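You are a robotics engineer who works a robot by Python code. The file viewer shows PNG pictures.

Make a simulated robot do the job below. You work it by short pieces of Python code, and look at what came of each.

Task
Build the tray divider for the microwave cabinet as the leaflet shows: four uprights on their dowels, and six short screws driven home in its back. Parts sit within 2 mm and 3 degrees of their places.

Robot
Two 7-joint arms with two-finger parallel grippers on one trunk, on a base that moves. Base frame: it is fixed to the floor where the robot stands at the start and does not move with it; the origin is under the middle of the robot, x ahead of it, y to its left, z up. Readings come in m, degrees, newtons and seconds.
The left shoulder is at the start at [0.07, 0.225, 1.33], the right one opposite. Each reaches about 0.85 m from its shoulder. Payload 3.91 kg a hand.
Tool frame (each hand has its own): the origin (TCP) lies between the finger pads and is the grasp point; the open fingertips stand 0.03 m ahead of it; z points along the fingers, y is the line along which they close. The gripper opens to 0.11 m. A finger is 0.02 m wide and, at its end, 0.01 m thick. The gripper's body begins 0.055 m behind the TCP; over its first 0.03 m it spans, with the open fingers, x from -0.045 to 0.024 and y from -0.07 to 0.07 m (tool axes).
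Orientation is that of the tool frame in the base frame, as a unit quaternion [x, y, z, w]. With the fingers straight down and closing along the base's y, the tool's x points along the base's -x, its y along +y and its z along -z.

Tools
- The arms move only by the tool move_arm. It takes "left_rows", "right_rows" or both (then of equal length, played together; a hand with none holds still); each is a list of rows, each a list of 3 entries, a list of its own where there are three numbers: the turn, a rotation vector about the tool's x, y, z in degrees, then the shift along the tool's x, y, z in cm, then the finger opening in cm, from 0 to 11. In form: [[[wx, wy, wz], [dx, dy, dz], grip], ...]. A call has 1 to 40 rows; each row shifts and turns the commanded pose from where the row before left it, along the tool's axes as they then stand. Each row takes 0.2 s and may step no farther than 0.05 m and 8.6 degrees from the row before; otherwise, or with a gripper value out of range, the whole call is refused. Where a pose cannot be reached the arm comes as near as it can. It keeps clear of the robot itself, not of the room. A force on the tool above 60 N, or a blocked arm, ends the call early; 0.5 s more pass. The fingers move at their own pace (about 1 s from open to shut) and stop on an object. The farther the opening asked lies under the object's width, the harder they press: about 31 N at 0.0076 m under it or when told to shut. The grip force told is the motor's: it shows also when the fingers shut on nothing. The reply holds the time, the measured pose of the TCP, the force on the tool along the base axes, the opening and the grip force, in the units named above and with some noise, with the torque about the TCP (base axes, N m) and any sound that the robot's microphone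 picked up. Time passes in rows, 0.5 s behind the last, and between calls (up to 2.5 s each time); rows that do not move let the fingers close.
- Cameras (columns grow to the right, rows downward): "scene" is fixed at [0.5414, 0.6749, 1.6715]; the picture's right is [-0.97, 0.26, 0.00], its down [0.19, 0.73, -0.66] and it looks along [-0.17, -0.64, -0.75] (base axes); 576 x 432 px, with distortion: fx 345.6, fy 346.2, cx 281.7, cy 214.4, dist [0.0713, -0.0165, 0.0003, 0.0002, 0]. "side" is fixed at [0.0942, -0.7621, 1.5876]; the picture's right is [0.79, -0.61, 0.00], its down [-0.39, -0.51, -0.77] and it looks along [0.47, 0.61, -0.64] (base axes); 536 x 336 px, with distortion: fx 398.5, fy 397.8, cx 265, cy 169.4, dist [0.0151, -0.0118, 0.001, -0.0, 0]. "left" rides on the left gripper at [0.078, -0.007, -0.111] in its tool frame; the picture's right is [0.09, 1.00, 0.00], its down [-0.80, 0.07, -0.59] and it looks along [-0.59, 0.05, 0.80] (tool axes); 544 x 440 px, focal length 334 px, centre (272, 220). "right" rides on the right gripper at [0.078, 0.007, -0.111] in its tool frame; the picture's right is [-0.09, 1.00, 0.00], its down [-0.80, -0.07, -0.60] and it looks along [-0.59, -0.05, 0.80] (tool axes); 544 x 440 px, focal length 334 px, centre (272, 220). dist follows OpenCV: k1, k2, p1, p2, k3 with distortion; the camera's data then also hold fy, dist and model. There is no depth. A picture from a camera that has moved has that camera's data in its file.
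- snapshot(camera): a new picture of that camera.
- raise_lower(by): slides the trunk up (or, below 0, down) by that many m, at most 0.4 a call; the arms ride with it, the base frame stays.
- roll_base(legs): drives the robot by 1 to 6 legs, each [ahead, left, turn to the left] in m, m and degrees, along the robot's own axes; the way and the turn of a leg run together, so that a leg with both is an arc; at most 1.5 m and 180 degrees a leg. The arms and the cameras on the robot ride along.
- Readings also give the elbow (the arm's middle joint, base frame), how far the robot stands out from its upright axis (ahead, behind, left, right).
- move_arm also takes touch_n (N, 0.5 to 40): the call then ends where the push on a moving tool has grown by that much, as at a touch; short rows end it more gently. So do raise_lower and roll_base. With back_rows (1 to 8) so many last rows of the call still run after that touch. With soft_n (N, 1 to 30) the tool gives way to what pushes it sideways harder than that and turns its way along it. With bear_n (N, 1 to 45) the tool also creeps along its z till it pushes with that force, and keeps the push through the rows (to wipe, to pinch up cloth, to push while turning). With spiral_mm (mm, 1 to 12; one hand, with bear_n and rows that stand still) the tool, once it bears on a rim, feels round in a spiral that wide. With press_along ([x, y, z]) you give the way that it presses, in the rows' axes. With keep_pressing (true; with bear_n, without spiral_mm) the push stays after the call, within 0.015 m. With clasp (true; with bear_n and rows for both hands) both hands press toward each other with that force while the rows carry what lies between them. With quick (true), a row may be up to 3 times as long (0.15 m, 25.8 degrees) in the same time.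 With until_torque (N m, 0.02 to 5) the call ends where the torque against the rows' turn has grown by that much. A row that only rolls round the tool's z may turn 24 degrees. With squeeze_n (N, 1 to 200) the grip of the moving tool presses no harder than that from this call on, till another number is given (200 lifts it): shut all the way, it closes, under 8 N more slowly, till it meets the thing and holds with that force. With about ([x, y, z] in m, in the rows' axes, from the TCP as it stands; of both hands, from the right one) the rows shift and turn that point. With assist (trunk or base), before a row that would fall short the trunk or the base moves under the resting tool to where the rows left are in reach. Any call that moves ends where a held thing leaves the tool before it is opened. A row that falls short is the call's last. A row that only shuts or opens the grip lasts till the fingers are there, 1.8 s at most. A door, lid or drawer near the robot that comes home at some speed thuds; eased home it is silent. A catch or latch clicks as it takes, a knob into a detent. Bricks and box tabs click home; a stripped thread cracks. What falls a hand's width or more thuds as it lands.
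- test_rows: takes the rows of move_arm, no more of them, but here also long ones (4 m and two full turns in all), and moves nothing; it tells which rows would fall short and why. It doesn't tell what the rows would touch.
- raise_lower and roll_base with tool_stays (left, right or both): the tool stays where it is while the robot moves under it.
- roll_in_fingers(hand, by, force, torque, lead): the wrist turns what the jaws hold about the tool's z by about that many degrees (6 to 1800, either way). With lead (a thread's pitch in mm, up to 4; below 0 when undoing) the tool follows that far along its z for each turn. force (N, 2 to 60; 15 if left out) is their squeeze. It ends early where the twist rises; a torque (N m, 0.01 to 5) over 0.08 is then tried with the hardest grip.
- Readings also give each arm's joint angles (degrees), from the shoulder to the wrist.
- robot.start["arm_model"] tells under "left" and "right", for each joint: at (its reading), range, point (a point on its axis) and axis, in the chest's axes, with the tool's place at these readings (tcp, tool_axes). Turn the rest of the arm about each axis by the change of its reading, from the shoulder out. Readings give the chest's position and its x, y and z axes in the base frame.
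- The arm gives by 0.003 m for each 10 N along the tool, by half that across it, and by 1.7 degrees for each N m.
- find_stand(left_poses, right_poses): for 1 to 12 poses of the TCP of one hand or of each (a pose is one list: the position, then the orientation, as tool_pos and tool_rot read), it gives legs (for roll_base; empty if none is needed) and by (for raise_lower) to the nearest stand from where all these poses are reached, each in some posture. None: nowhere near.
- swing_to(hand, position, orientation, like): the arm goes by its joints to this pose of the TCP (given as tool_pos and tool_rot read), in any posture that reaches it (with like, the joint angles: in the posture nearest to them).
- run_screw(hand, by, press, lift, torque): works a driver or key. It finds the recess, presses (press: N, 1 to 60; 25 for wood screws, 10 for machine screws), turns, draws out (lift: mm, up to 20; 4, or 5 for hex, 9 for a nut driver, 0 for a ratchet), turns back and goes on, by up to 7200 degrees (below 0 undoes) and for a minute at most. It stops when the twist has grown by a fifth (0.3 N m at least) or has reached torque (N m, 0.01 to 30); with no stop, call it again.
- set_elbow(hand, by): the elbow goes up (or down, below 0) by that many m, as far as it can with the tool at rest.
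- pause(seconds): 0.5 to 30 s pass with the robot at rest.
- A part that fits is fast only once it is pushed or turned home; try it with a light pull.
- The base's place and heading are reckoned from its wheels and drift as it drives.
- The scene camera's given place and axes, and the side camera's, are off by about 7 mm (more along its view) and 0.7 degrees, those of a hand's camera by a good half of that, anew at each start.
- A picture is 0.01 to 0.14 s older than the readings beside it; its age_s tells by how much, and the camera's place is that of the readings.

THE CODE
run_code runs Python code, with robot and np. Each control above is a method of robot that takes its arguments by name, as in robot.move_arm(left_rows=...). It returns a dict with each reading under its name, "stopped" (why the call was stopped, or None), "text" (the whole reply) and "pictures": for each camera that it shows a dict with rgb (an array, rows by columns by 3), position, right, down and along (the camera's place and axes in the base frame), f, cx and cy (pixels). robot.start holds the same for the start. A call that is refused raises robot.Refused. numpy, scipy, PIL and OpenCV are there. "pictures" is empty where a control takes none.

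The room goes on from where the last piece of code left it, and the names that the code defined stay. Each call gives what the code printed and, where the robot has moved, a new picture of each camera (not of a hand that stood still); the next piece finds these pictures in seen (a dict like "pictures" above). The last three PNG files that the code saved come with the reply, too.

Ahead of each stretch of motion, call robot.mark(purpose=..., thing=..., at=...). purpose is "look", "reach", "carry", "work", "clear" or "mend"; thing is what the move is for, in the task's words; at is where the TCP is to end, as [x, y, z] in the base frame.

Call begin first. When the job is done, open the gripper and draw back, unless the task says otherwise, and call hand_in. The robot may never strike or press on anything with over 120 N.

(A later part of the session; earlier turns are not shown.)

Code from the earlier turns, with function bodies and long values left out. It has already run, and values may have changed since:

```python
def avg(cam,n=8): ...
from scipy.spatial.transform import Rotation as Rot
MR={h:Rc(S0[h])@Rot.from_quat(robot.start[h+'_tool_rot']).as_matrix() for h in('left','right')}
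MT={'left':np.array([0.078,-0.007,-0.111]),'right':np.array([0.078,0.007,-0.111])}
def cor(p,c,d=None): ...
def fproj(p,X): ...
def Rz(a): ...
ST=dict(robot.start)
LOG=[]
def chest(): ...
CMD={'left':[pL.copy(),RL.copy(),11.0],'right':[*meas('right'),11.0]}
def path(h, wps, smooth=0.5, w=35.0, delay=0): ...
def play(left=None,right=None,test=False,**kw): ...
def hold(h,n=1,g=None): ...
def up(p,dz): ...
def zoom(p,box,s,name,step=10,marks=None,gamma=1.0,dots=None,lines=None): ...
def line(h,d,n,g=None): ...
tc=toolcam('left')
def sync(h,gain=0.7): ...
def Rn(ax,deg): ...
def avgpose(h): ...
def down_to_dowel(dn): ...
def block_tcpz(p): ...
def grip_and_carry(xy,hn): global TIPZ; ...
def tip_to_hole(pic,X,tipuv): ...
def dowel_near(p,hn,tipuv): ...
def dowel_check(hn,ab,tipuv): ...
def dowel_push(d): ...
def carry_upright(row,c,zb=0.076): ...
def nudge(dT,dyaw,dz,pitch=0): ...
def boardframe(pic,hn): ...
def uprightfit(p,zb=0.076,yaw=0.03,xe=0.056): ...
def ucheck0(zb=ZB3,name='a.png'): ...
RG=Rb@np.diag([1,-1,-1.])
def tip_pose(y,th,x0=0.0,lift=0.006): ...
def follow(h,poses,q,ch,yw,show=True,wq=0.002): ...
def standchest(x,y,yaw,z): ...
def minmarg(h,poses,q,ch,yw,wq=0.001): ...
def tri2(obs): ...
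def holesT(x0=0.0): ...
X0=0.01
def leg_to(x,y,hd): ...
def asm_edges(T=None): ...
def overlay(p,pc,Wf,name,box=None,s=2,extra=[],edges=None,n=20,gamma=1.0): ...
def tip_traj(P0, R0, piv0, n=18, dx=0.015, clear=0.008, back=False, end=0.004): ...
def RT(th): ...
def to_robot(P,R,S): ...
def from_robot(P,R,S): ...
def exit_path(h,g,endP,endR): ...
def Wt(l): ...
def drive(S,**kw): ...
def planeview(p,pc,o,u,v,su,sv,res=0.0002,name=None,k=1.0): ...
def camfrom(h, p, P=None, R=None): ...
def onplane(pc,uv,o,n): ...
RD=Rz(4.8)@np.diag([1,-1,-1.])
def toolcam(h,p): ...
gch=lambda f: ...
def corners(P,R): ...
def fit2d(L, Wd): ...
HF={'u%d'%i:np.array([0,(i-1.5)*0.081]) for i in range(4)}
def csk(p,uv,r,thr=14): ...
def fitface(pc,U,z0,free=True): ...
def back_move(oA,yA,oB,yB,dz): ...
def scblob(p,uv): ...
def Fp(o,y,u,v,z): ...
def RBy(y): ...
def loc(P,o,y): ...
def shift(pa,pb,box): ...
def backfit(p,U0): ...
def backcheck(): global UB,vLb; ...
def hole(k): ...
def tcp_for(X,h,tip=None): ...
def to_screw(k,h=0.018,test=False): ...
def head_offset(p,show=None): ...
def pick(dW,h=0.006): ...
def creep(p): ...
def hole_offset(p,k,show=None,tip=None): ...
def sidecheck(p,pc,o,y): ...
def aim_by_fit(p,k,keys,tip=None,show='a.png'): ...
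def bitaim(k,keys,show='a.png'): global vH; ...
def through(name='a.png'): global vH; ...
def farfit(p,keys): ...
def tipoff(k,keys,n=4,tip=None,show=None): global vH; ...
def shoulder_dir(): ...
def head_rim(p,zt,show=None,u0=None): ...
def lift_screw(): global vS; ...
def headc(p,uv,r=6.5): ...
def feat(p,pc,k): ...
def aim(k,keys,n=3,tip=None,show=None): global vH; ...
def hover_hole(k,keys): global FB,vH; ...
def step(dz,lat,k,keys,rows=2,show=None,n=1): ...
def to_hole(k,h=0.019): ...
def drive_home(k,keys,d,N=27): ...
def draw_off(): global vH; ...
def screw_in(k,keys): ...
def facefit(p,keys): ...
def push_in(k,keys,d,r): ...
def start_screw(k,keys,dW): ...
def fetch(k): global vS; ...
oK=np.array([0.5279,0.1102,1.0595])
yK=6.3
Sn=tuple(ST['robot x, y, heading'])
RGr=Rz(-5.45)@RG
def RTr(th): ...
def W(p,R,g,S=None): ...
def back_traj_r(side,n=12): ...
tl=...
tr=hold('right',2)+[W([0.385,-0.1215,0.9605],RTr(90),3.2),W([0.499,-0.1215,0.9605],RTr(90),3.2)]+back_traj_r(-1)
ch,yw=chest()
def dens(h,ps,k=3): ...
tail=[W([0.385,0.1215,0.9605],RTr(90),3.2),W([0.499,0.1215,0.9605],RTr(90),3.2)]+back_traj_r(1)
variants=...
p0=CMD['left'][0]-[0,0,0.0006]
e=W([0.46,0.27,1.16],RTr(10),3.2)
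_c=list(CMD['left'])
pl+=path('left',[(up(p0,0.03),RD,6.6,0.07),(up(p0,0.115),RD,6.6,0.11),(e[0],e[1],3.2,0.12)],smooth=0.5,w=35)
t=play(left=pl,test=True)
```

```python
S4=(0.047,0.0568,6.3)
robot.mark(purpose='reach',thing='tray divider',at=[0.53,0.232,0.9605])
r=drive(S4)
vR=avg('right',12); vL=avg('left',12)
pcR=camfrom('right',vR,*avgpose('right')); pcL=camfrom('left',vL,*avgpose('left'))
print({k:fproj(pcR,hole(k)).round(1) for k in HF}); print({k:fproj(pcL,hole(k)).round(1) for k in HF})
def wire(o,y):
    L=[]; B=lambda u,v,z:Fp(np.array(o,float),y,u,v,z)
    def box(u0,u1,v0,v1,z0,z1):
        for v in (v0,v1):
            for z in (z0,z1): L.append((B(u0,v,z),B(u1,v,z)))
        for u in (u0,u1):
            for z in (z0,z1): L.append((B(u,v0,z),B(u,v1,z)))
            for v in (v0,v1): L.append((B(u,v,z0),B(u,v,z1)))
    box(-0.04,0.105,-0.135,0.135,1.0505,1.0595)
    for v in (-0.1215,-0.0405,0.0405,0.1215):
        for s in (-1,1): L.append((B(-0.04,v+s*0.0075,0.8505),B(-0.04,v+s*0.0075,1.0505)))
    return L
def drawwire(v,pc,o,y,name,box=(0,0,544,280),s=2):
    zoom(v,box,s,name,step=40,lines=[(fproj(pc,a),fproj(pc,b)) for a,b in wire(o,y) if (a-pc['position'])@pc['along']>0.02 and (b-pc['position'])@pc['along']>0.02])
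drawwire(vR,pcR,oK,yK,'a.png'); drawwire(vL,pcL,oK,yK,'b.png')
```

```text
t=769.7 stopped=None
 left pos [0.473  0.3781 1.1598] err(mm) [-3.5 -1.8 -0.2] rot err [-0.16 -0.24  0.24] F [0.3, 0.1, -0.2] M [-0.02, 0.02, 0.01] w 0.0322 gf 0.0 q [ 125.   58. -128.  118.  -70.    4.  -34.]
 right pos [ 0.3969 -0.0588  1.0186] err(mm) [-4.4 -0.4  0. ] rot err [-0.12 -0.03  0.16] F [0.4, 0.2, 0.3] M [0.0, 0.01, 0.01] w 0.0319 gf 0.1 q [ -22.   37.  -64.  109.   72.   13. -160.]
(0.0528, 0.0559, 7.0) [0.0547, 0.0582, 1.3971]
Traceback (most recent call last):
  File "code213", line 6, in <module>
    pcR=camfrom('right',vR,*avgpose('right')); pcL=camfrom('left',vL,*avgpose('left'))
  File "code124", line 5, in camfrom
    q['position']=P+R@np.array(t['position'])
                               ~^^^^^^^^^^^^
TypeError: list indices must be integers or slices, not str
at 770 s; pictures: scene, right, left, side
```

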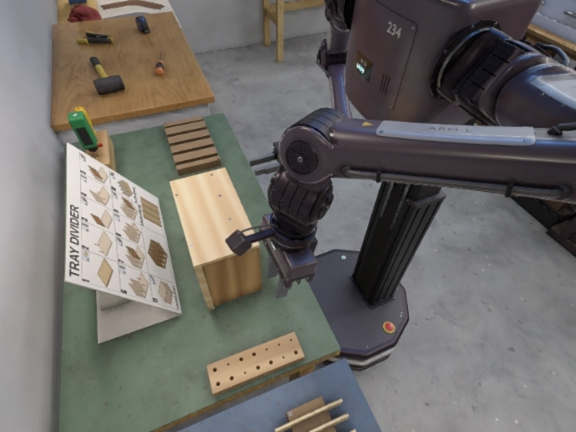

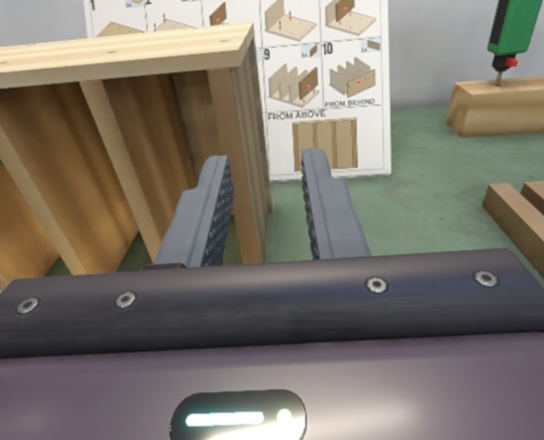

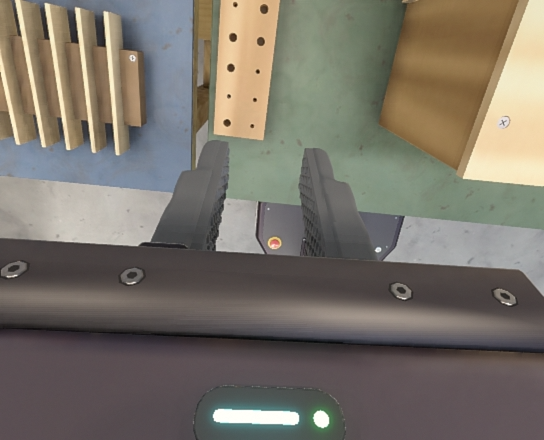

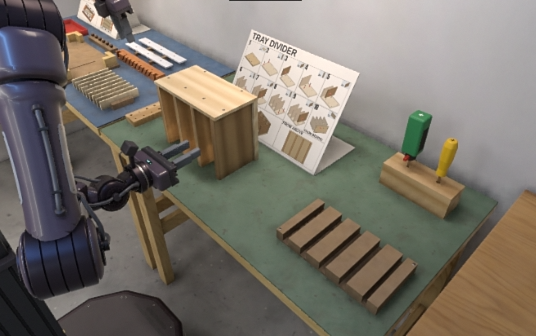

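```python
nom=lambda h:{'position':MT[h],'right':MR[h][0],'down':MR[h][1],'along':MR[h][2]}
a=cor(nom('left'),'left'); print([np.round(np.array(a[k])-np.array(tc[k]),5) for k in('position','right','down','along')])
b=cor(nom('right'),'right')
l=[x for x in LOG if abs(x['time']-749.5)<0.2][0]; P_=np.array(l['right_tool_pos']); R_=Rot.from_quat(l['right_tool_rot']).as_matrix()
b2={'position':R_.T@(pcR['position']-P_),**{k:R_.T@pcR[k] for k in('right','down','along')}}
print([np.round(np.array(b[k])-np.array(b2[k]),5) for k in('position','right','down','along')])
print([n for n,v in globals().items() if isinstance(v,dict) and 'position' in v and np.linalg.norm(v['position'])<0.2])
```

```text
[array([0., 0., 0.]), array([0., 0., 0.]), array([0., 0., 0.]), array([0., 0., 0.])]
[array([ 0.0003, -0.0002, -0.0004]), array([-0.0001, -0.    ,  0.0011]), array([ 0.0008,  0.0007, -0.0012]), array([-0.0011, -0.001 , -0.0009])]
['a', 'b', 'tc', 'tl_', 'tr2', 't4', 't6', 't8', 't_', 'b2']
at 770 s; pictures: none, as the robot has not moved
```

```python
tr=b
pcR=camfrom('right',vR,*avgpose('right')); pcL=camfrom('left',vL,*avgpose('left'))
print({k:fproj(pcR,hole(k)).round(1) for k in HF}); print({k:fproj(pcL,hole(k)).round(1) for k in HF})
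def wire(o,y):
    L=[]; B=lambda u,v,z:Fp(np.array(o,float),y,u,v,z)
    def box(u0,u1,v0,v1,z0,z1):
        for v in (v0,v1):
            for z in (z0,z1): L.append((B(u0,v,z),B(u1,v,z)))
        for u in (u0,u1):
            for z in (z0,z1): L.append((B(u,v0,z),B(u,v1,z)))
            for v in (v0,v1): L.append((B(u,v,z0),B(u,v,z1)))
    box(-0.04,0.105,-0.135,0.135,1.0505,1.0595)
    for v in (-0.1215,-0.0405,0.0405,0.1215):
        for s in (-1,1): L.append((B(-0.04,v+s*0.0075,0.8505),B(-0.04,v+s*0.0075,1.0505)))
    return L
def drawwire(v,pc,o,y,name,box=(0,0,544,280),s=2):
    zoom(v,box,s,name,step=20,lines=[(fproj(pc,a),fproj(pc,b)) for a,b in wire(o,y) if (a-pc['position'])@pc['along']>0.02 and (b-pc['position'])@pc['along']>0.02],marks=[fproj(pc,hole(k)) for k in HF])
drawwire(vR,pcR,oK,yK,'a.png',(0,0,300,290),3.5); drawwire(vL,pcL,oK,yK,'b.png',(360,0,544,200),5)
```

```text
{'u0': array([218.1,  40.6]), 'u1': array([105. ,  51.9]), 'u2': array([-3.4, 62.7]), 'u3': array([-107.3,   73.1]), 'bl': array([25.2, 45. ]), 'br': array([190.1,  28.1])}
{'u0': array([830.6, 157.3]), 'u1': array([725. , 146.6]), 'u2': array([614.4, 135.4]), 'u3': array([498.5, 123.7]), 'bl': array([644.1, -56.7]), 'br': array([910.9, -18.9])}
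at 770 s; pictures: a.png, b.png
```

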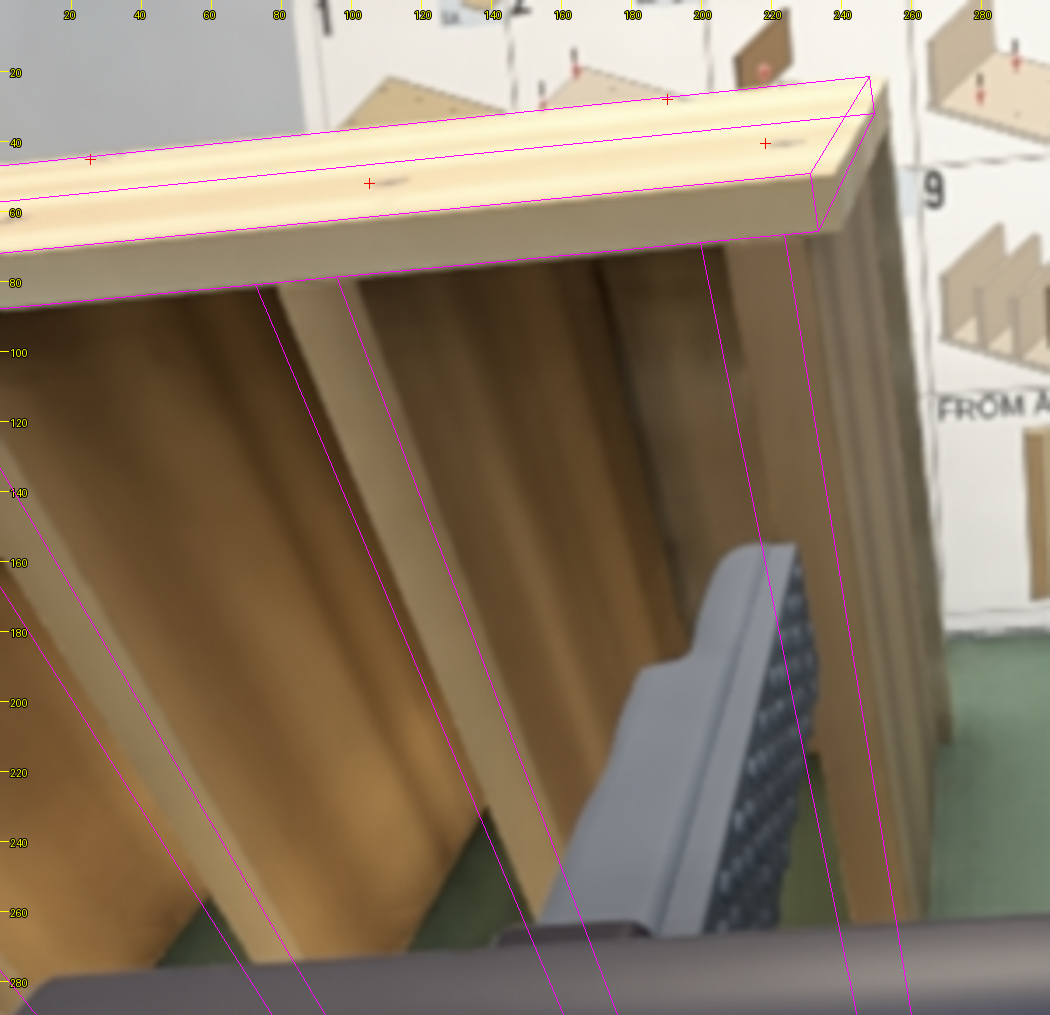

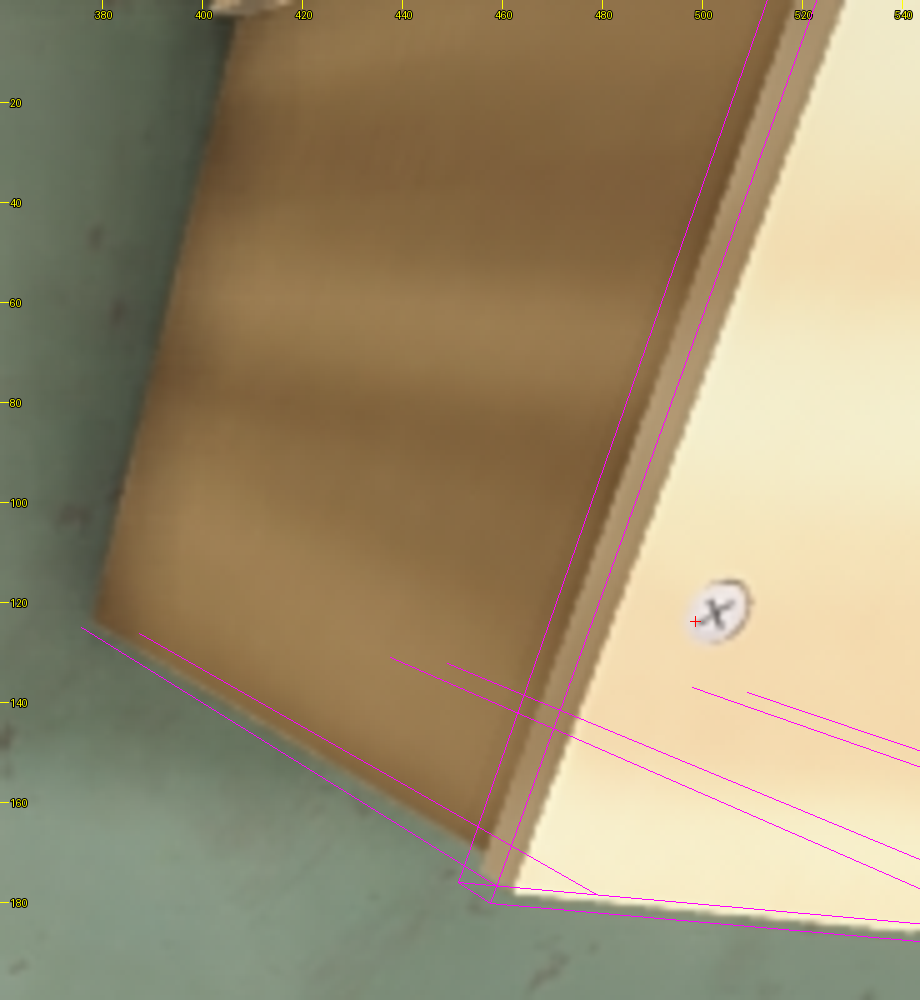

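```python
obs=[(pcL,(0,0.1215),(503.2,121.7)),(pcL,(-0.04,0.135),(462.3,178.3)),(pcR,(0,-0.1215),(224,40.2)),(pcR,(0,-0.0405),(111,51.3)),(pcR,(-0.04,-0.135),(237.5,49.3)),(pcR,(0.105,-0.135),(252.5,22))]
from scipy.optimize import least_squares
def res_(x): return np.concatenate([fproj(pc_,Fp(np.array([x[0],x[1],1.0595]),x[2],*uv,1.0595))-px for pc_,uv,px in obs])
s=least_squares(res_,[oK[0],oK[1],yK],x_scale=[0.001,0.001,0.3]); print(s.x,s.fun.round(1))
oE=np.array([s.x[0],s.x[1],1.0595]); yE=s.x[2]
Sn=tuple(ST['robot x, y, heading'])
def RTy(th,y): return Rz(y)@RTr(th)
def G(u,v,z): return Fp(oE,yE,u,v,z)
print('in robot frame',to_robot(G(0.015,0,0.9605),np.eye(3),Sn)[0])
ZG=0.9605
def wl(p,th): return (*W(p,RTr(th),3.2)[:2],3.2)
plL=path('left',[(*wl([0.43,0.27,1.03],50),0.12),(G(-0.10,0.16,0.968),RTy(86,yE),3.2,0.12),(G(-0.088,0.1215,ZG),RTy(90,yE),3.2,0.08)],smooth=0.7,w=33)
plR=path('right',[(G(-0.088,-0.1215,ZG),RTy(90,yE),3.2,0.05)],smooth=0.7,w=30,delay=1.2)
print(len(plL),len(plR))
def back_pose(side,th,s,cl):
    t=np.radians(th); low=(0.1+X0)*np.sin(t)+0.09*np.cos(t); y=yE+(5.45-yE)*s
    M=G(0.015,0,0)*(1-s)+np.array([0.524,0.116,0])*s; M[2]=0.8505+low+cl
    return (M+Rz(y)@[0,side*0.1215,0],RTy(th,y),0.0)
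tailf=lambda side:[(G(0.015,side*0.1215,ZG),RTy(90,yE),3.2)]+[back_pose(side,90*(1-i/12),i/12,0.009) for i in range(1,13)]
n=max(len(plL),len(plR)); pad=lambda p:p+[p[-1]]*(n-len(p))
t=play(left=pad(plL)+tailf(1),right=pad(plR)+tailf(-1),test=True)
ch,yw=chest()
o=follow('left',[p[:2] for p in plL+tailf(1)],ST['left_joint angles'],ch,yw)
```

```text
[0.5292 0.1068 6.0776] [ 1.4  0.4  0.7  0.3 -0.7 -0.2 -0.7 -0.1 -0.7 -0.8 -0.3 -1.3]
in robot frame [ 0.4941 -0.0078  0.9605]
18 19
32 rows; every row is in reach
left [0.473 0.379 1.159] q [ 121.   59. -124.  117.  -71.    3.  -35.] e 0.0000 m 13 elbow [0.21 0.55 1.48]
left [0.472 0.379 1.151] q [ 118.   62. -121.  119.  -71.   -2.  -35.] e 0.0000 m 13 elbow [0.2  0.56 1.46]
left [0.468 0.378 1.132] q [ 110.   67. -116.  123.  -68.  -12.  -36.] e 0.0000 m 16 elbow [0.19 0.57 1.44]
left [0.463 0.378 1.111] q [  99.   72. -110.  126.  -63.  -24.  -41.] e 0.0000 m 18 elbow [0.17 0.58 1.41]
left [0.459 0.377 1.09 ] q [  85.   77. -103.  129.  -53.  -35.  -49.] e 0.0000 m 15 elbow [0.14 0.58 1.39]
left [0.455 0.377 1.068] q [  72.   81. -101.  130.  -33.  -43.  -64.] e 0.0001 m 14 elbow [0.12 0.59 1.37]
left [0.45  0.376 1.047] q [  58.   83. -101.  130.   -5.  -47.  -85.] e 0.0001 m 14 elbow [0.1  0.59 1.36]
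left [0.445 0.369 1.03 ] q [  45.   79. -101.  128.   24.  -47. -106.] e 0.0001 m 16 elbow [0.11 0.58 1.34]
left [0.44  0.352 1.017] q [  34.   72. -100.  124.   47.  -43. -123.] e 0.0000 m 20 elbow [0.12 0.57 1.3 ]
left [0.434 0.331 1.007] q [  23.   64.  -95.  120.   62.  -37. -135.] e 0.0001 m 22 elbow [0.12 0.55 1.26]
left [0.428 0.311 0.996] q [   9.   56.  -84.  115.   67.  -27. -144.] e 0.0001 m 17 elbow [0.09 0.53 1.22]
left [0.423 0.29  0.986] q [  -3.   47.  -72.  109.   67.  -15. -150.] e 0.0001 m 17 elbow [0.06 0.49 1.18]
left [0.417 0.27  0.976] q [ -10.   39.  -66.  103.   66.   -4. -153.] e 0.0001 m 18 elbow [0.04 0.46 1.16]
left [0.416 0.252 0.968] q [ -13.   33.  -63.   98.   66.    4. -154.] e 0.0001 m 18 elbow [0.03 0.43 1.14]
left [0.421 0.237 0.964] q [ -13.   29.  -62.   94.   65.    8. -155.] e 0.0001 m 17 elbow [0.03 0.41 1.13]
left [0.426 0.225 0.962] q [ -12.   26.  -61.   91.   65.   10. -155.] e 0.0001 m 17 elbow [0.03 0.4  1.12]
left [0.429 0.219 0.961] q [ -12.   24.  -61.   90.   65.   11. -155.] e 0.0001 m 17 elbow [0.03 0.39 1.12]
left [0.429 0.218 0.96 ] q [ -12.   24.  -61.   90.   65.   11. -155.] e 0.0001 m 17 elbow [0.03 0.39 1.12]
left [0.531 0.229 0.96 ] q [   4.   22.  -64.   79.   61.    2. -148.] e 0.0000 m 23 elbow [0.11 0.38 1.11]
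left [0.53 0.23 0.98] q [   9.   29.  -71.   90.   62.  -14. -150.] e 0.0001 m 22 elbow [0.13 0.42 1.13]
left [0.528 0.23  0.989] q [  16.   34.  -78.   97.   62.  -28. -148.] e 0.0001 m 22 elbow [0.15 0.45 1.15]
left [0.527 0.231 0.996] q [  24.   39.  -86.  103.   59.  -41. -144.] e 0.0000 m 25 elbow [0.17 0.47 1.17]
left [0.525 0.232 1.   ] q [  32.   43.  -90.  107.   50.  -53. -135.] e 0.0000 m 34 elbow [0.19 0.49 1.2 ]
left [0.523 0.232 1.002] q [  33.   46.  -84.  111.   31.  -60. -123.] e 0.0000 m 33 elbow [0.19 0.5  1.21]
left [0.522 0.233 1.001] q [  26.   45.  -68.  113.    6.  -63. -112.] e 0.0000 m 31 elbow [0.17 0.5  1.2 ]
left [0.52  0.234 0.998] q [  16.   39.  -48.  112.  -18.  -67. -106.] e 0.0000 m 32 elbow [0.15 0.47 1.17]
left [0.519 0.234 0.992] q [   9.   27.  -32.  108.  -38.  -72. -105.] e 0.0000 m 36 elbow [0.14 0.42 1.13]
left [0.517 0.235 0.985] q [   6.   14.  -18.  103.  -51.  -80. -110.] e 0.0000 m 33 elbow [0.14 0.36 1.11]
left [0.516 0.236 0.975] q [   6.    2.   -9.   98.  -54.  -88. -119.] e 0.0001 m 25 elbow [0.14 0.3  1.1 ]
left [0.514 0.236 0.963] q [   8.   -4.   -3.   93.  -51.  -95. -127.] e 0.0001 m 19 elbow [0.16 0.27 1.1 ]
left [0.512 0.237 0.95 ] q [  11.   -8.   -0.   86.  -47. -100. -134.] e 0.0001 m 15 elbow [0.17 0.26 1.11]
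at 770 s; pictures: scene, side
```

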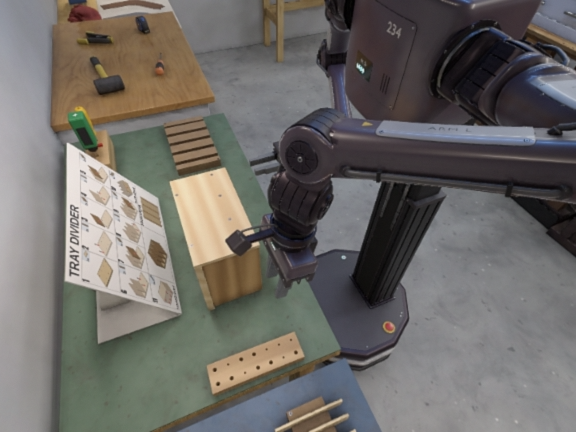

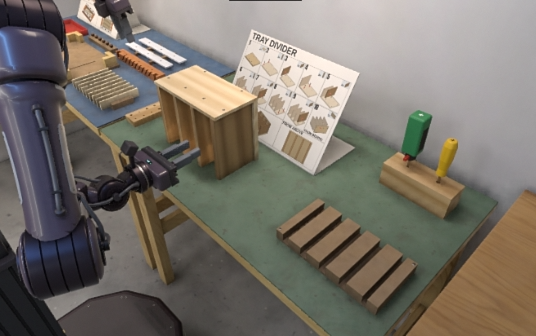

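```python
plL=path('left',[(*wl([0.43,0.27,1.03],50),0.10),(G(-0.10,0.16,0.968),RTy(86,yE),3.2,0.10),(G(-0.086,0.1215,ZG),RTy(90,yE),3.2,0.08)],smooth=0.7,w=30)
plR=path('right',[(G(-0.086,-0.1215,ZG),RTy(90,yE),3.2,0.045)],smooth=0.7,w=30,delay=1.2)
robot.mark(purpose='reach',thing='tray divider',at=G(0.015,0.1215,ZG).tolist())
r=play(left=plL,right=plR)
sync('left',1.0); sync('right',1.0)
vR=avg('right',12); vL=avg('left',12)
pcR=camfrom('right',vR,*avgpose('right')); pcL=camfrom('left',vL,*avgpose('left'))
drawwire(vR,pcR,oE,yE,'a.png',(130,0,400,290),3.5); drawwire(vL,pcL,oE,yE,'b.png',(130,0,400,290),3.5)
```

```text
t=774.1 stopped=None
 left pos [0.4312 0.2183 0.9617] err(mm) [ 0.4 -0.2  1.2] rot err [-0.1  0.4 -0. ] F [1.1, 0.8, 0.9] M [0.02, 0.01, 0.0] w 0.0322 gf 0.1 q [   0.   28.  -79.   87.   78.    0. -149.]
 right pos [ 0.4566 -0.0242  0.9619] err(mm) [ 0.  -1.   1.4] rot err [ 0.09 -0.08 -0.16] F [0.5, 0.6, 0.8] M [0.03, 0.01, 0.0] w 0.0319 gf 0.1 q [ -13.   25.  -60.   90.   67.   11. -155.]
  > left joints allow a turn about the tool's z of: [20.0, -360.0]
  > right joints allow a turn about the tool's z of: [280.0, -20.0]
at 774 s; pictures: scene, right, left, side, a.png, b.png
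```

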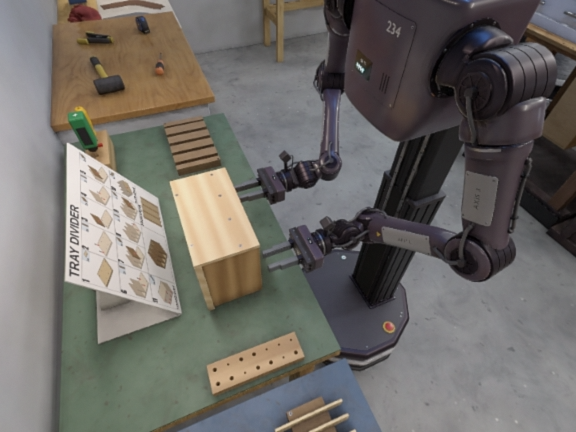

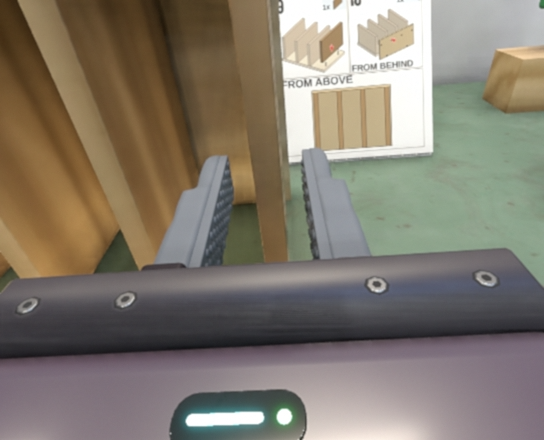

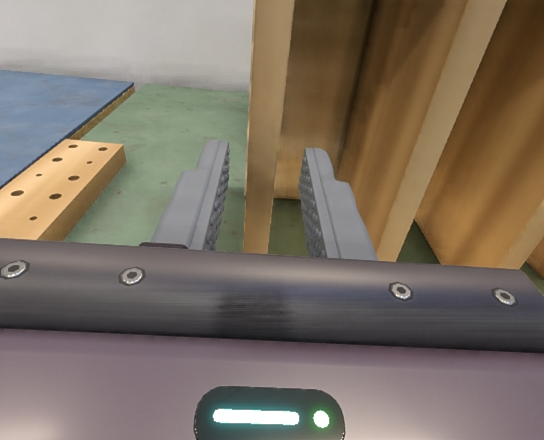

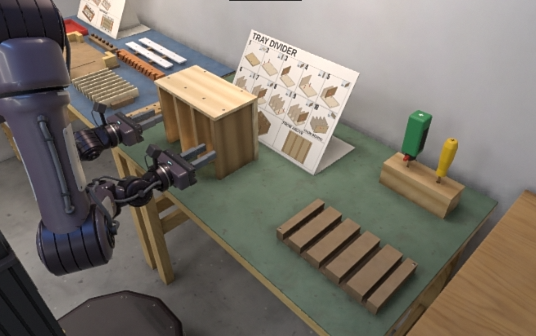

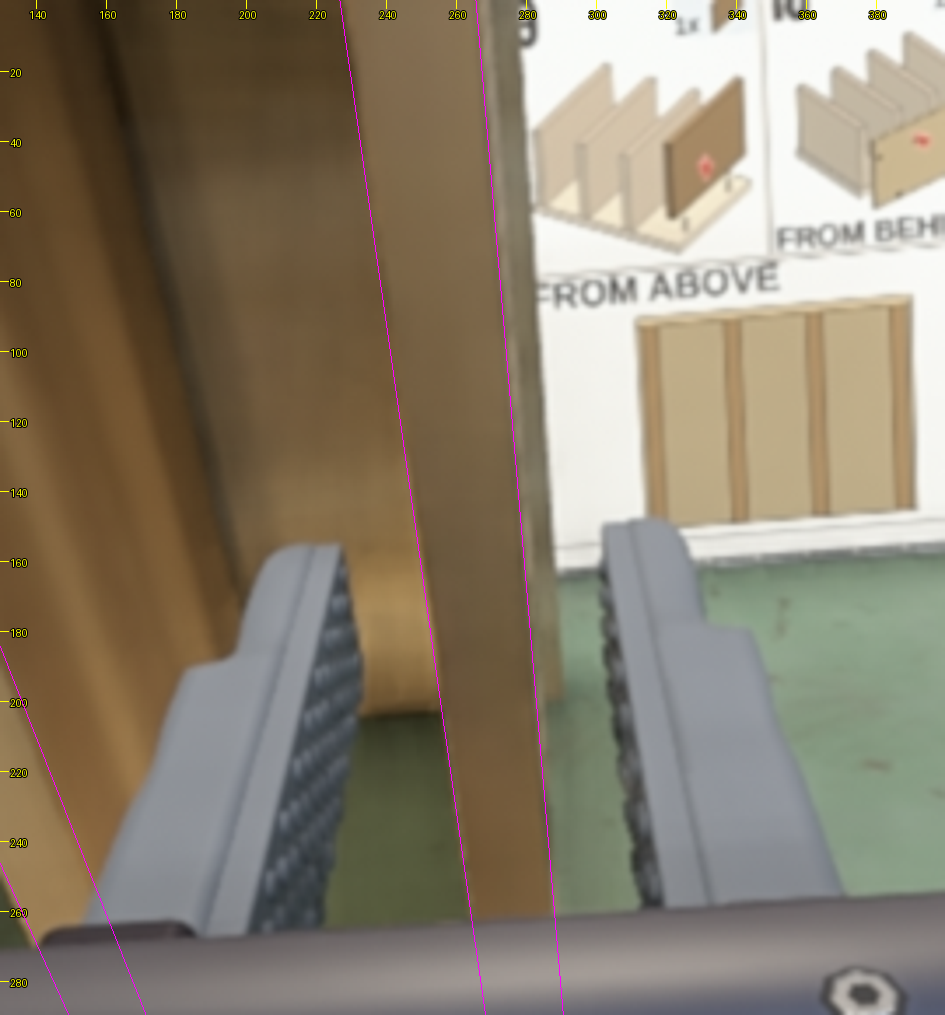

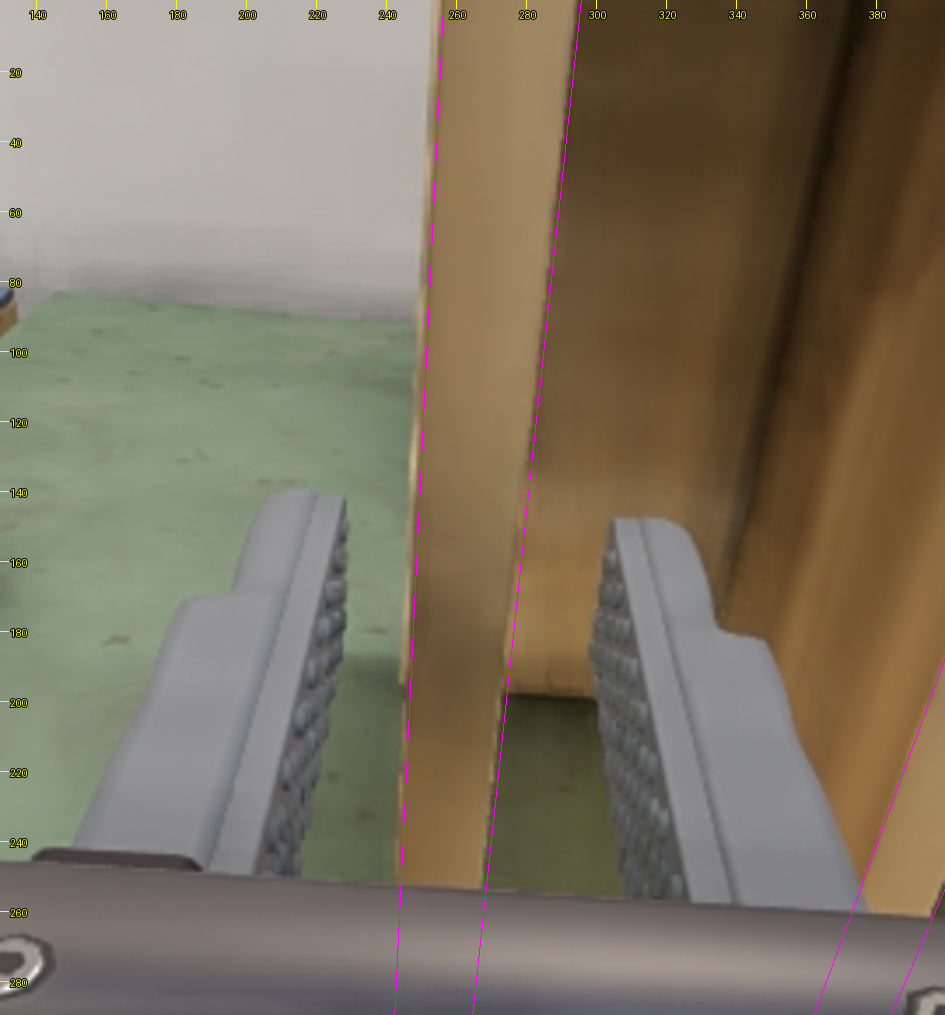

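```python
def pin(h,side): return path(h,[(G(0.005,side*0.1215,ZG),RTy(90,yE),3.2,0.08),(G(0.0152,side*0.1215,ZG),RTy(90,yE),3.2,0.02)],smooth=0.5)
a_,b_=pin('left',1),pin('right',-1)
a_+=[(a_[-1][0],a_[-1][1],0.0)]*5; b_+=[(b_[-1][0],b_[-1][1],0.0)]*5
r=play(left=a_,right=b_)
print(r.get('left_mean force'),r.get('right_mean force'))
```

```text
t=778.0 stopped=None
 left pos [0.5305 0.2301 0.9602] err(mm) [-1.   0.9 -0.3] rot err [ 0.02 -0.4   0.08] F [-1.2, 2.2, 1.5] M [0.06, 0.52, 0.25] w 0.0147 gf 31.2 q [   6.   23.  -67.   79.   64.    0. -147.]
 right pos [ 0.5571 -0.0131  0.9577] err(mm) [-0.1 -0.7 -2.8] rot err [0.   0.   0.08] F [-2.9, -4.2, -0.3] M [0.11, -0.48, 0.29] w 0.0149 gf 31.0 q [  -2.   20.  -56.   81.   57.    6. -152.]
  > left joints allow a turn about the tool's z of: [30.0, -270.0]
  > right joints allow a turn about the tool's z of: [210.0, -30.0]
[-1.8, 2.78, 0.71] [-2.51, -2.95, 0.43]
at 778 s; pictures: scene, right, left, side
```

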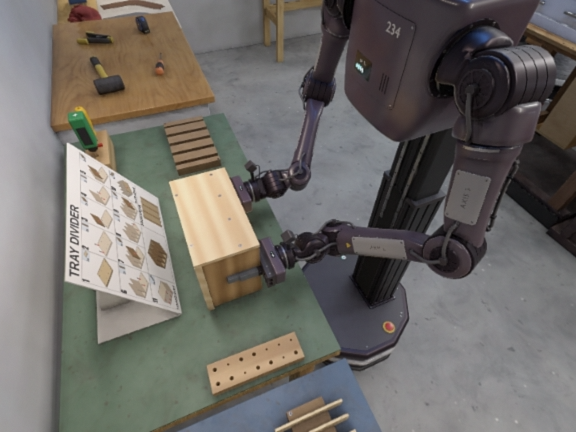

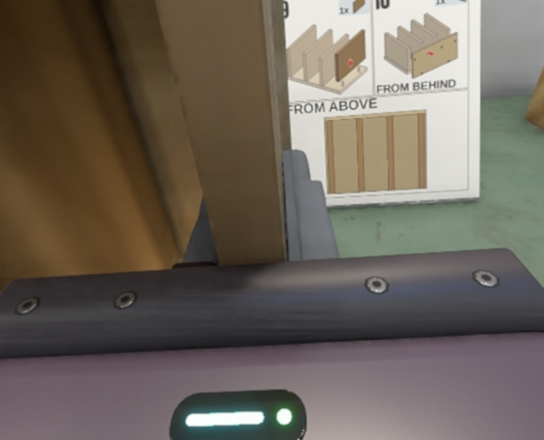

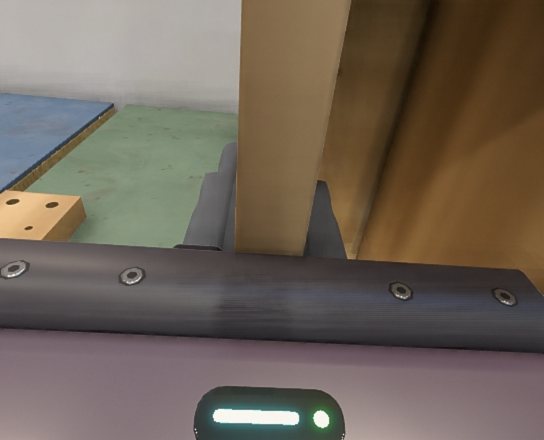

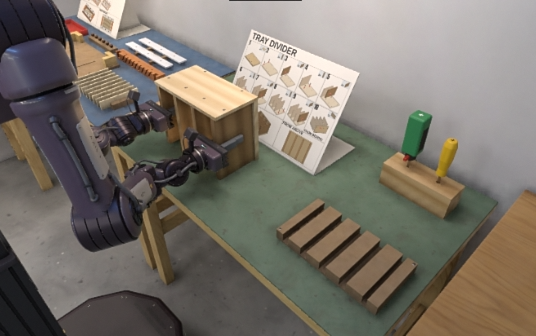

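```python
N=34
def back_full(side,h):
    out=[]; d0=CMD[h][0]-back_pose(side,90,0,0)[0]
    for i in range(1,N+1):
        u=i/N; s=u*u*(3-2*u); s=0.6*s+0.4*u; th=90*(1-s)
        cl=0.010*min(1,s/0.05)*min(1,(1-s)/0.12)+0.005*s
        p,R,g=back_pose(side,th,s,cl); out.append((p+d0*(1-s),R,0.0))
    return out
BL_,BR_=back_full(1,'left'),back_full(-1,'right')
print([ (round(p[0][2],4)) for p in BL_])
t=play(left=BL_,right=BR_,test=True)
if 'every row' in t['text']:
    robot.mark(purpose='carry',thing='tray divider',at=(BL_[-1][0]-[0,0,0.005]).tolist())
    r=play(left=BL_[:7],right=BR_[:7])
    vD=avg('side',8); zoom(vD,(130,40,300,200),6,'a.png',step=10)
    vS=avg('scene',8); zoom(vS,(150,150,320,330),5,'b.png',step=10)
```

```text
[np.float64(0.9651), np.float64(0.9706), np.float64(0.977), np.float64(0.9801), np.float64(0.983), np.float64(0.986), np.float64(0.989), np.float64(0.992), np.float64(0.9948), np.float64(0.9973), np.float64(0.9996), np.float64(1.0015), np.float64(1.003), np.float64(1.0041), np.float64(1.0047), np.float64(1.0048), np.float64(1.0044), np.float64(1.0035), np.float64(1.0021), np.float64(1.0002), np.float64(0.9979), np.float64(0.9952), np.float64(0.9921), np.float64(0.9888), np.float64(0.9852), np.float64(0.9815), np.float64(0.9777), np.float64(0.9739), np.float64(0.9681), np.float64(0.9625), np.float64(0.9574), np.float64(0.9528), np.float64(0.9488), np.float64(0.9455)]
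34 rows; every row is in reach
t=779.7 stopped=None
 left pos [0.5277 0.2303 0.9865] err(mm) [-0.9 -0.  -2.5] rot err [ 0.11  0.34 -0.04] F [-0.3, 3.2, -8.6] M [-0.2, 0.24, 0.13] w 0.0147 gf 31.0 q [   5.   31.  -65.   98.   57.  -20. -155.]
 right pos [ 0.554  -0.0117  0.9843] err(mm) [ 0.  -0.4 -4.7] rot err [0.01 0.81 0.05] F [0.8, -2.9, -9.8] M [0.01, 0.32, -0.06] w 0.0149 gf 31.3 q [  -4.   27.  -54.   99.   51.  -16. -160.]
  > left joints allow a turn about the tool's z of: [20.0, -260.0]
  > right joints allow a turn about the tool's z of: [210.0, -20.0]
at 780 s; pictures: scene, right, left, side, a.png, b.png
```

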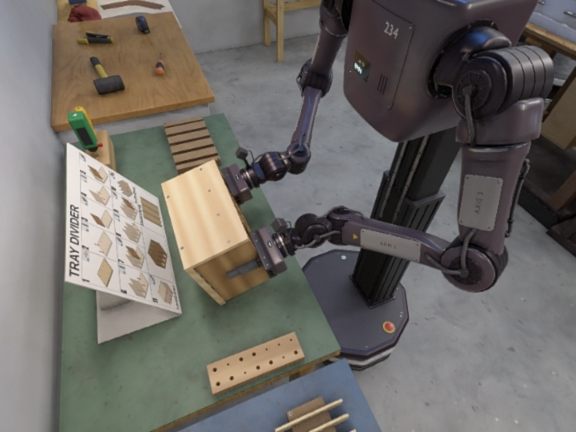

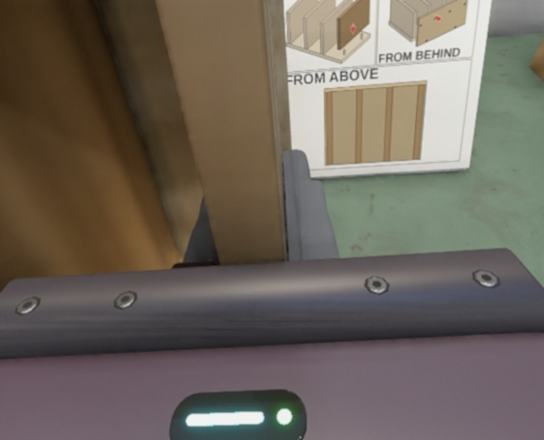

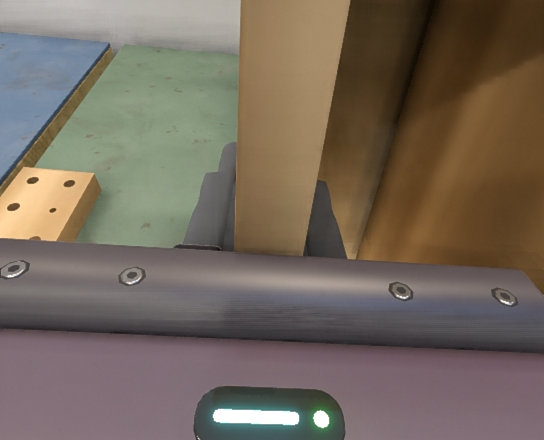

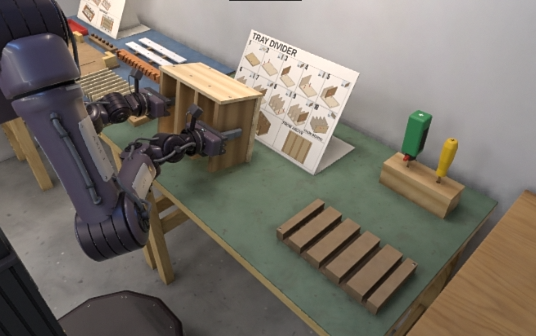

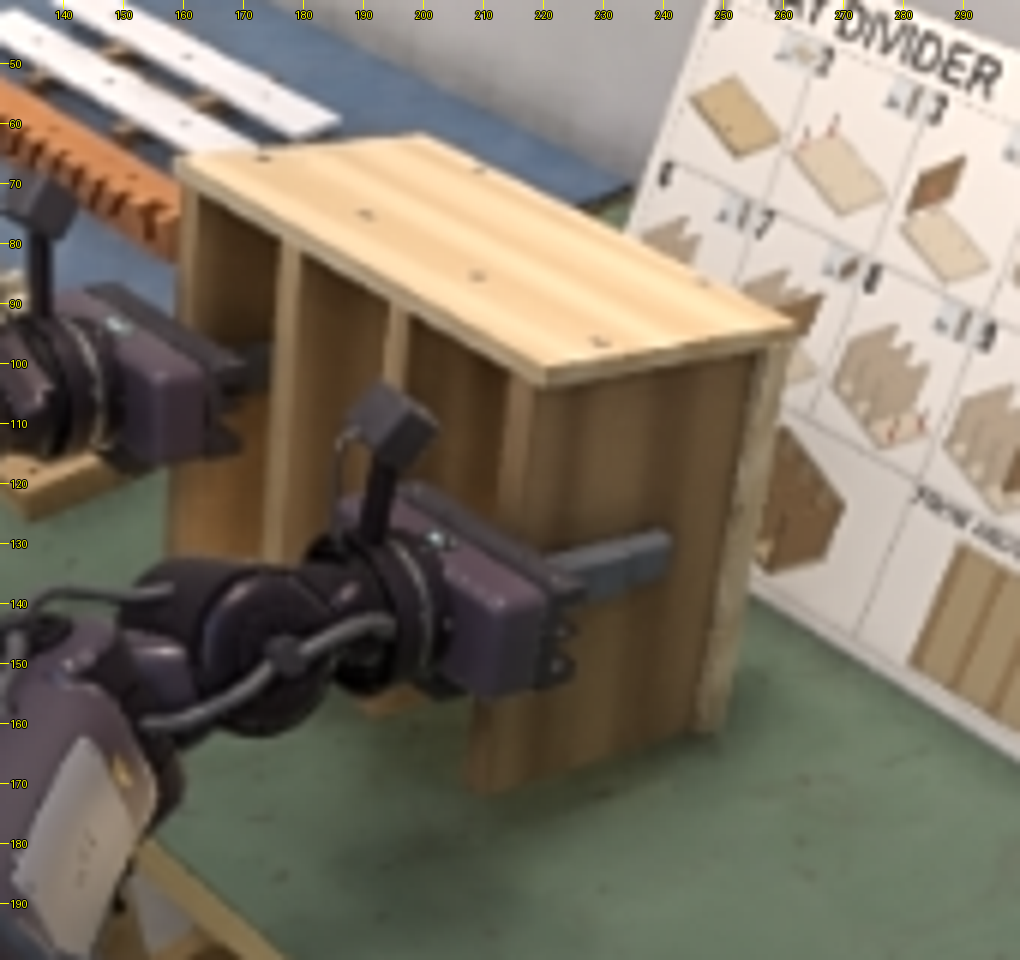

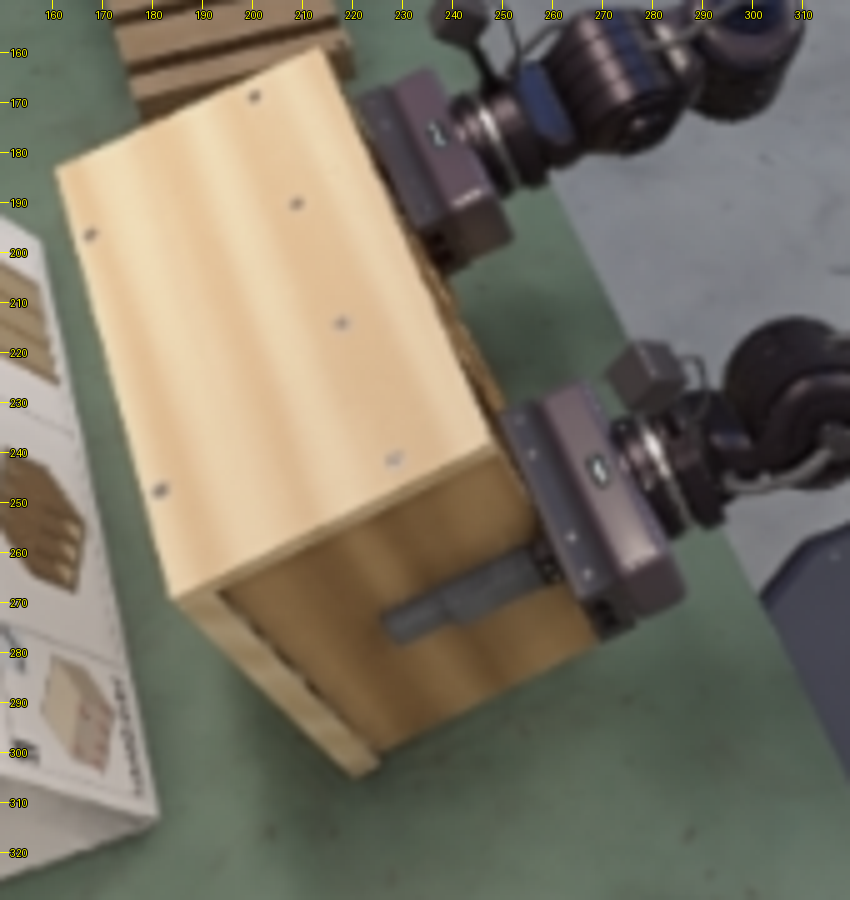

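```python
def down(B): return B[7:]+[(B[-1][0]-[0,0,z],B[-1][1],0.0) for z in (0.002,0.0035,0.0045,0.0045,0.0045)]
t=play(left=down(BL_),right=down(BR_),test=True)
if 'every row' in t['text']:
    r=play(left=down(BL_),right=down(BR_))
    print(r.get('left_mean force'),r.get('right_mean force'),ST['left_elbow'],ST['right_elbow'])
```

```text
32 rows; every row is in reach
t=786.2 stopped=None
 left pos [0.513  0.237  0.9391] err(mm) [ 0.5  0.  -1.9] rot err [ 0.15 -0.68  0.62] F [1.4, 5.8, -9.7] M [-0.3, 0.13, 0.29] w 0.0147 gf 31.6 q [   7.   -3.  -10.   91.  -16.  -98. -155.]
 right pos [ 0.5375 -0.0033  0.9401] err(mm) [ 2.   1.7 -0.9] rot err [ 0.01 -0.23  0.51] F [-3.4, -3.6, 0.3] M [0.22, -0.5, 0.24] w 0.0149 gf 30.6 q [   6.   -3.  -11.   91.  -13.  -98. -155.]
  > left joints allow a turn about the tool's z of: [50.0, -160.0]
  > right joints allow a turn about the tool's z of: [160.0, -50.0]
[1.56, 4.3, -9.93] [-2.8, -3.96, 1.74] [0.1503, 0.2775, 1.1042] [0.1983, -0.1353, 1.1029]
at 786 s; pictures: scene, right, left, side
```

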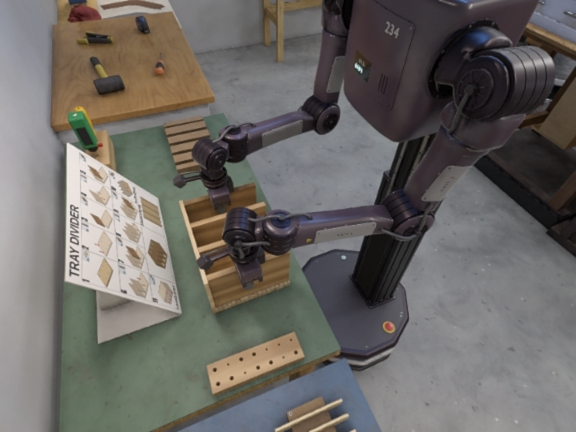

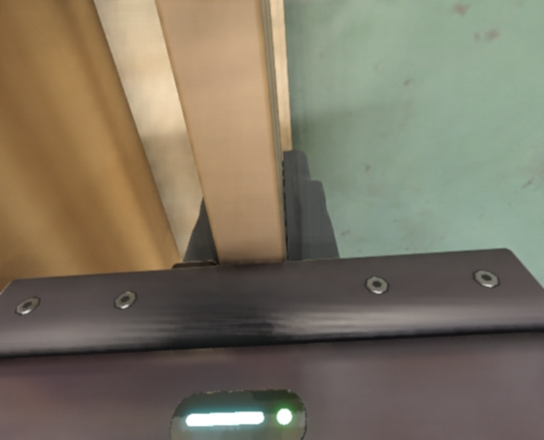

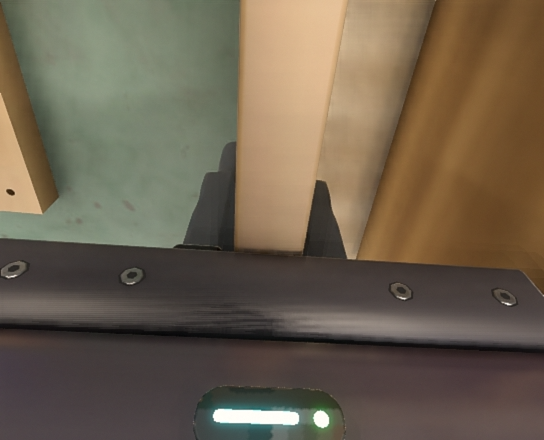

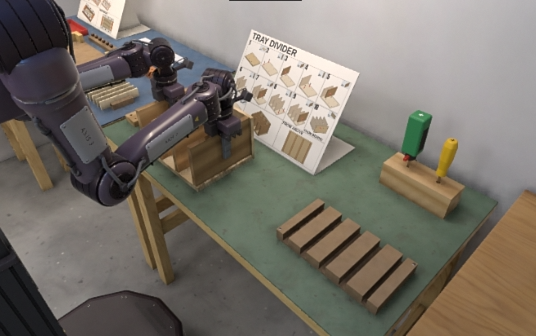

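```python
r=play(left=line('left',[0,-0.0005,-0.005],6)+[(CMD['left'][0]+[0,-0.0005,-0.005],CMD['left'][1],0.0)]*3,touch_n=11)
print(r.get('left_mean force'),r.get('right_mean force'),r['right_wrist_force'])
vD=avg('side',16); zoom(vD,(150,90,270,200),9,'a.png',step=10)
vS=avg('scene',16); zoom(vS,(195,250,305,325),10,'b.png',step=10)
```

```text
t=787.9 stopped=stopped in row 6 (left hand): the force on the tool changed by as much as was asked; the commanded pose now lies on the row's line, as far along as the tool got
 left pos [0.5143 0.2373 0.941 ] err(mm) [1.8 0.8 5. ] rot err [ 0.15 -0.68  0.62] F [2.2, 1.4, -9.0] M [0.29, 0.32, 0.43] w 0.0147 gf 30.8 q [   7.   -3.  -10.   91.  -16.  -98. -155.]
  > left joints allow a turn about the tool's z of: [50.0, -160.0]
  > stopped in row 6 (left hand): the force on the tool changed by as much as was asked; the commanded pose now lies on the row's line, as far along as the tool got
None None [-0.2, -1.3, -3.4]
at 788 s; pictures: scene, side, a.png, b.png
```

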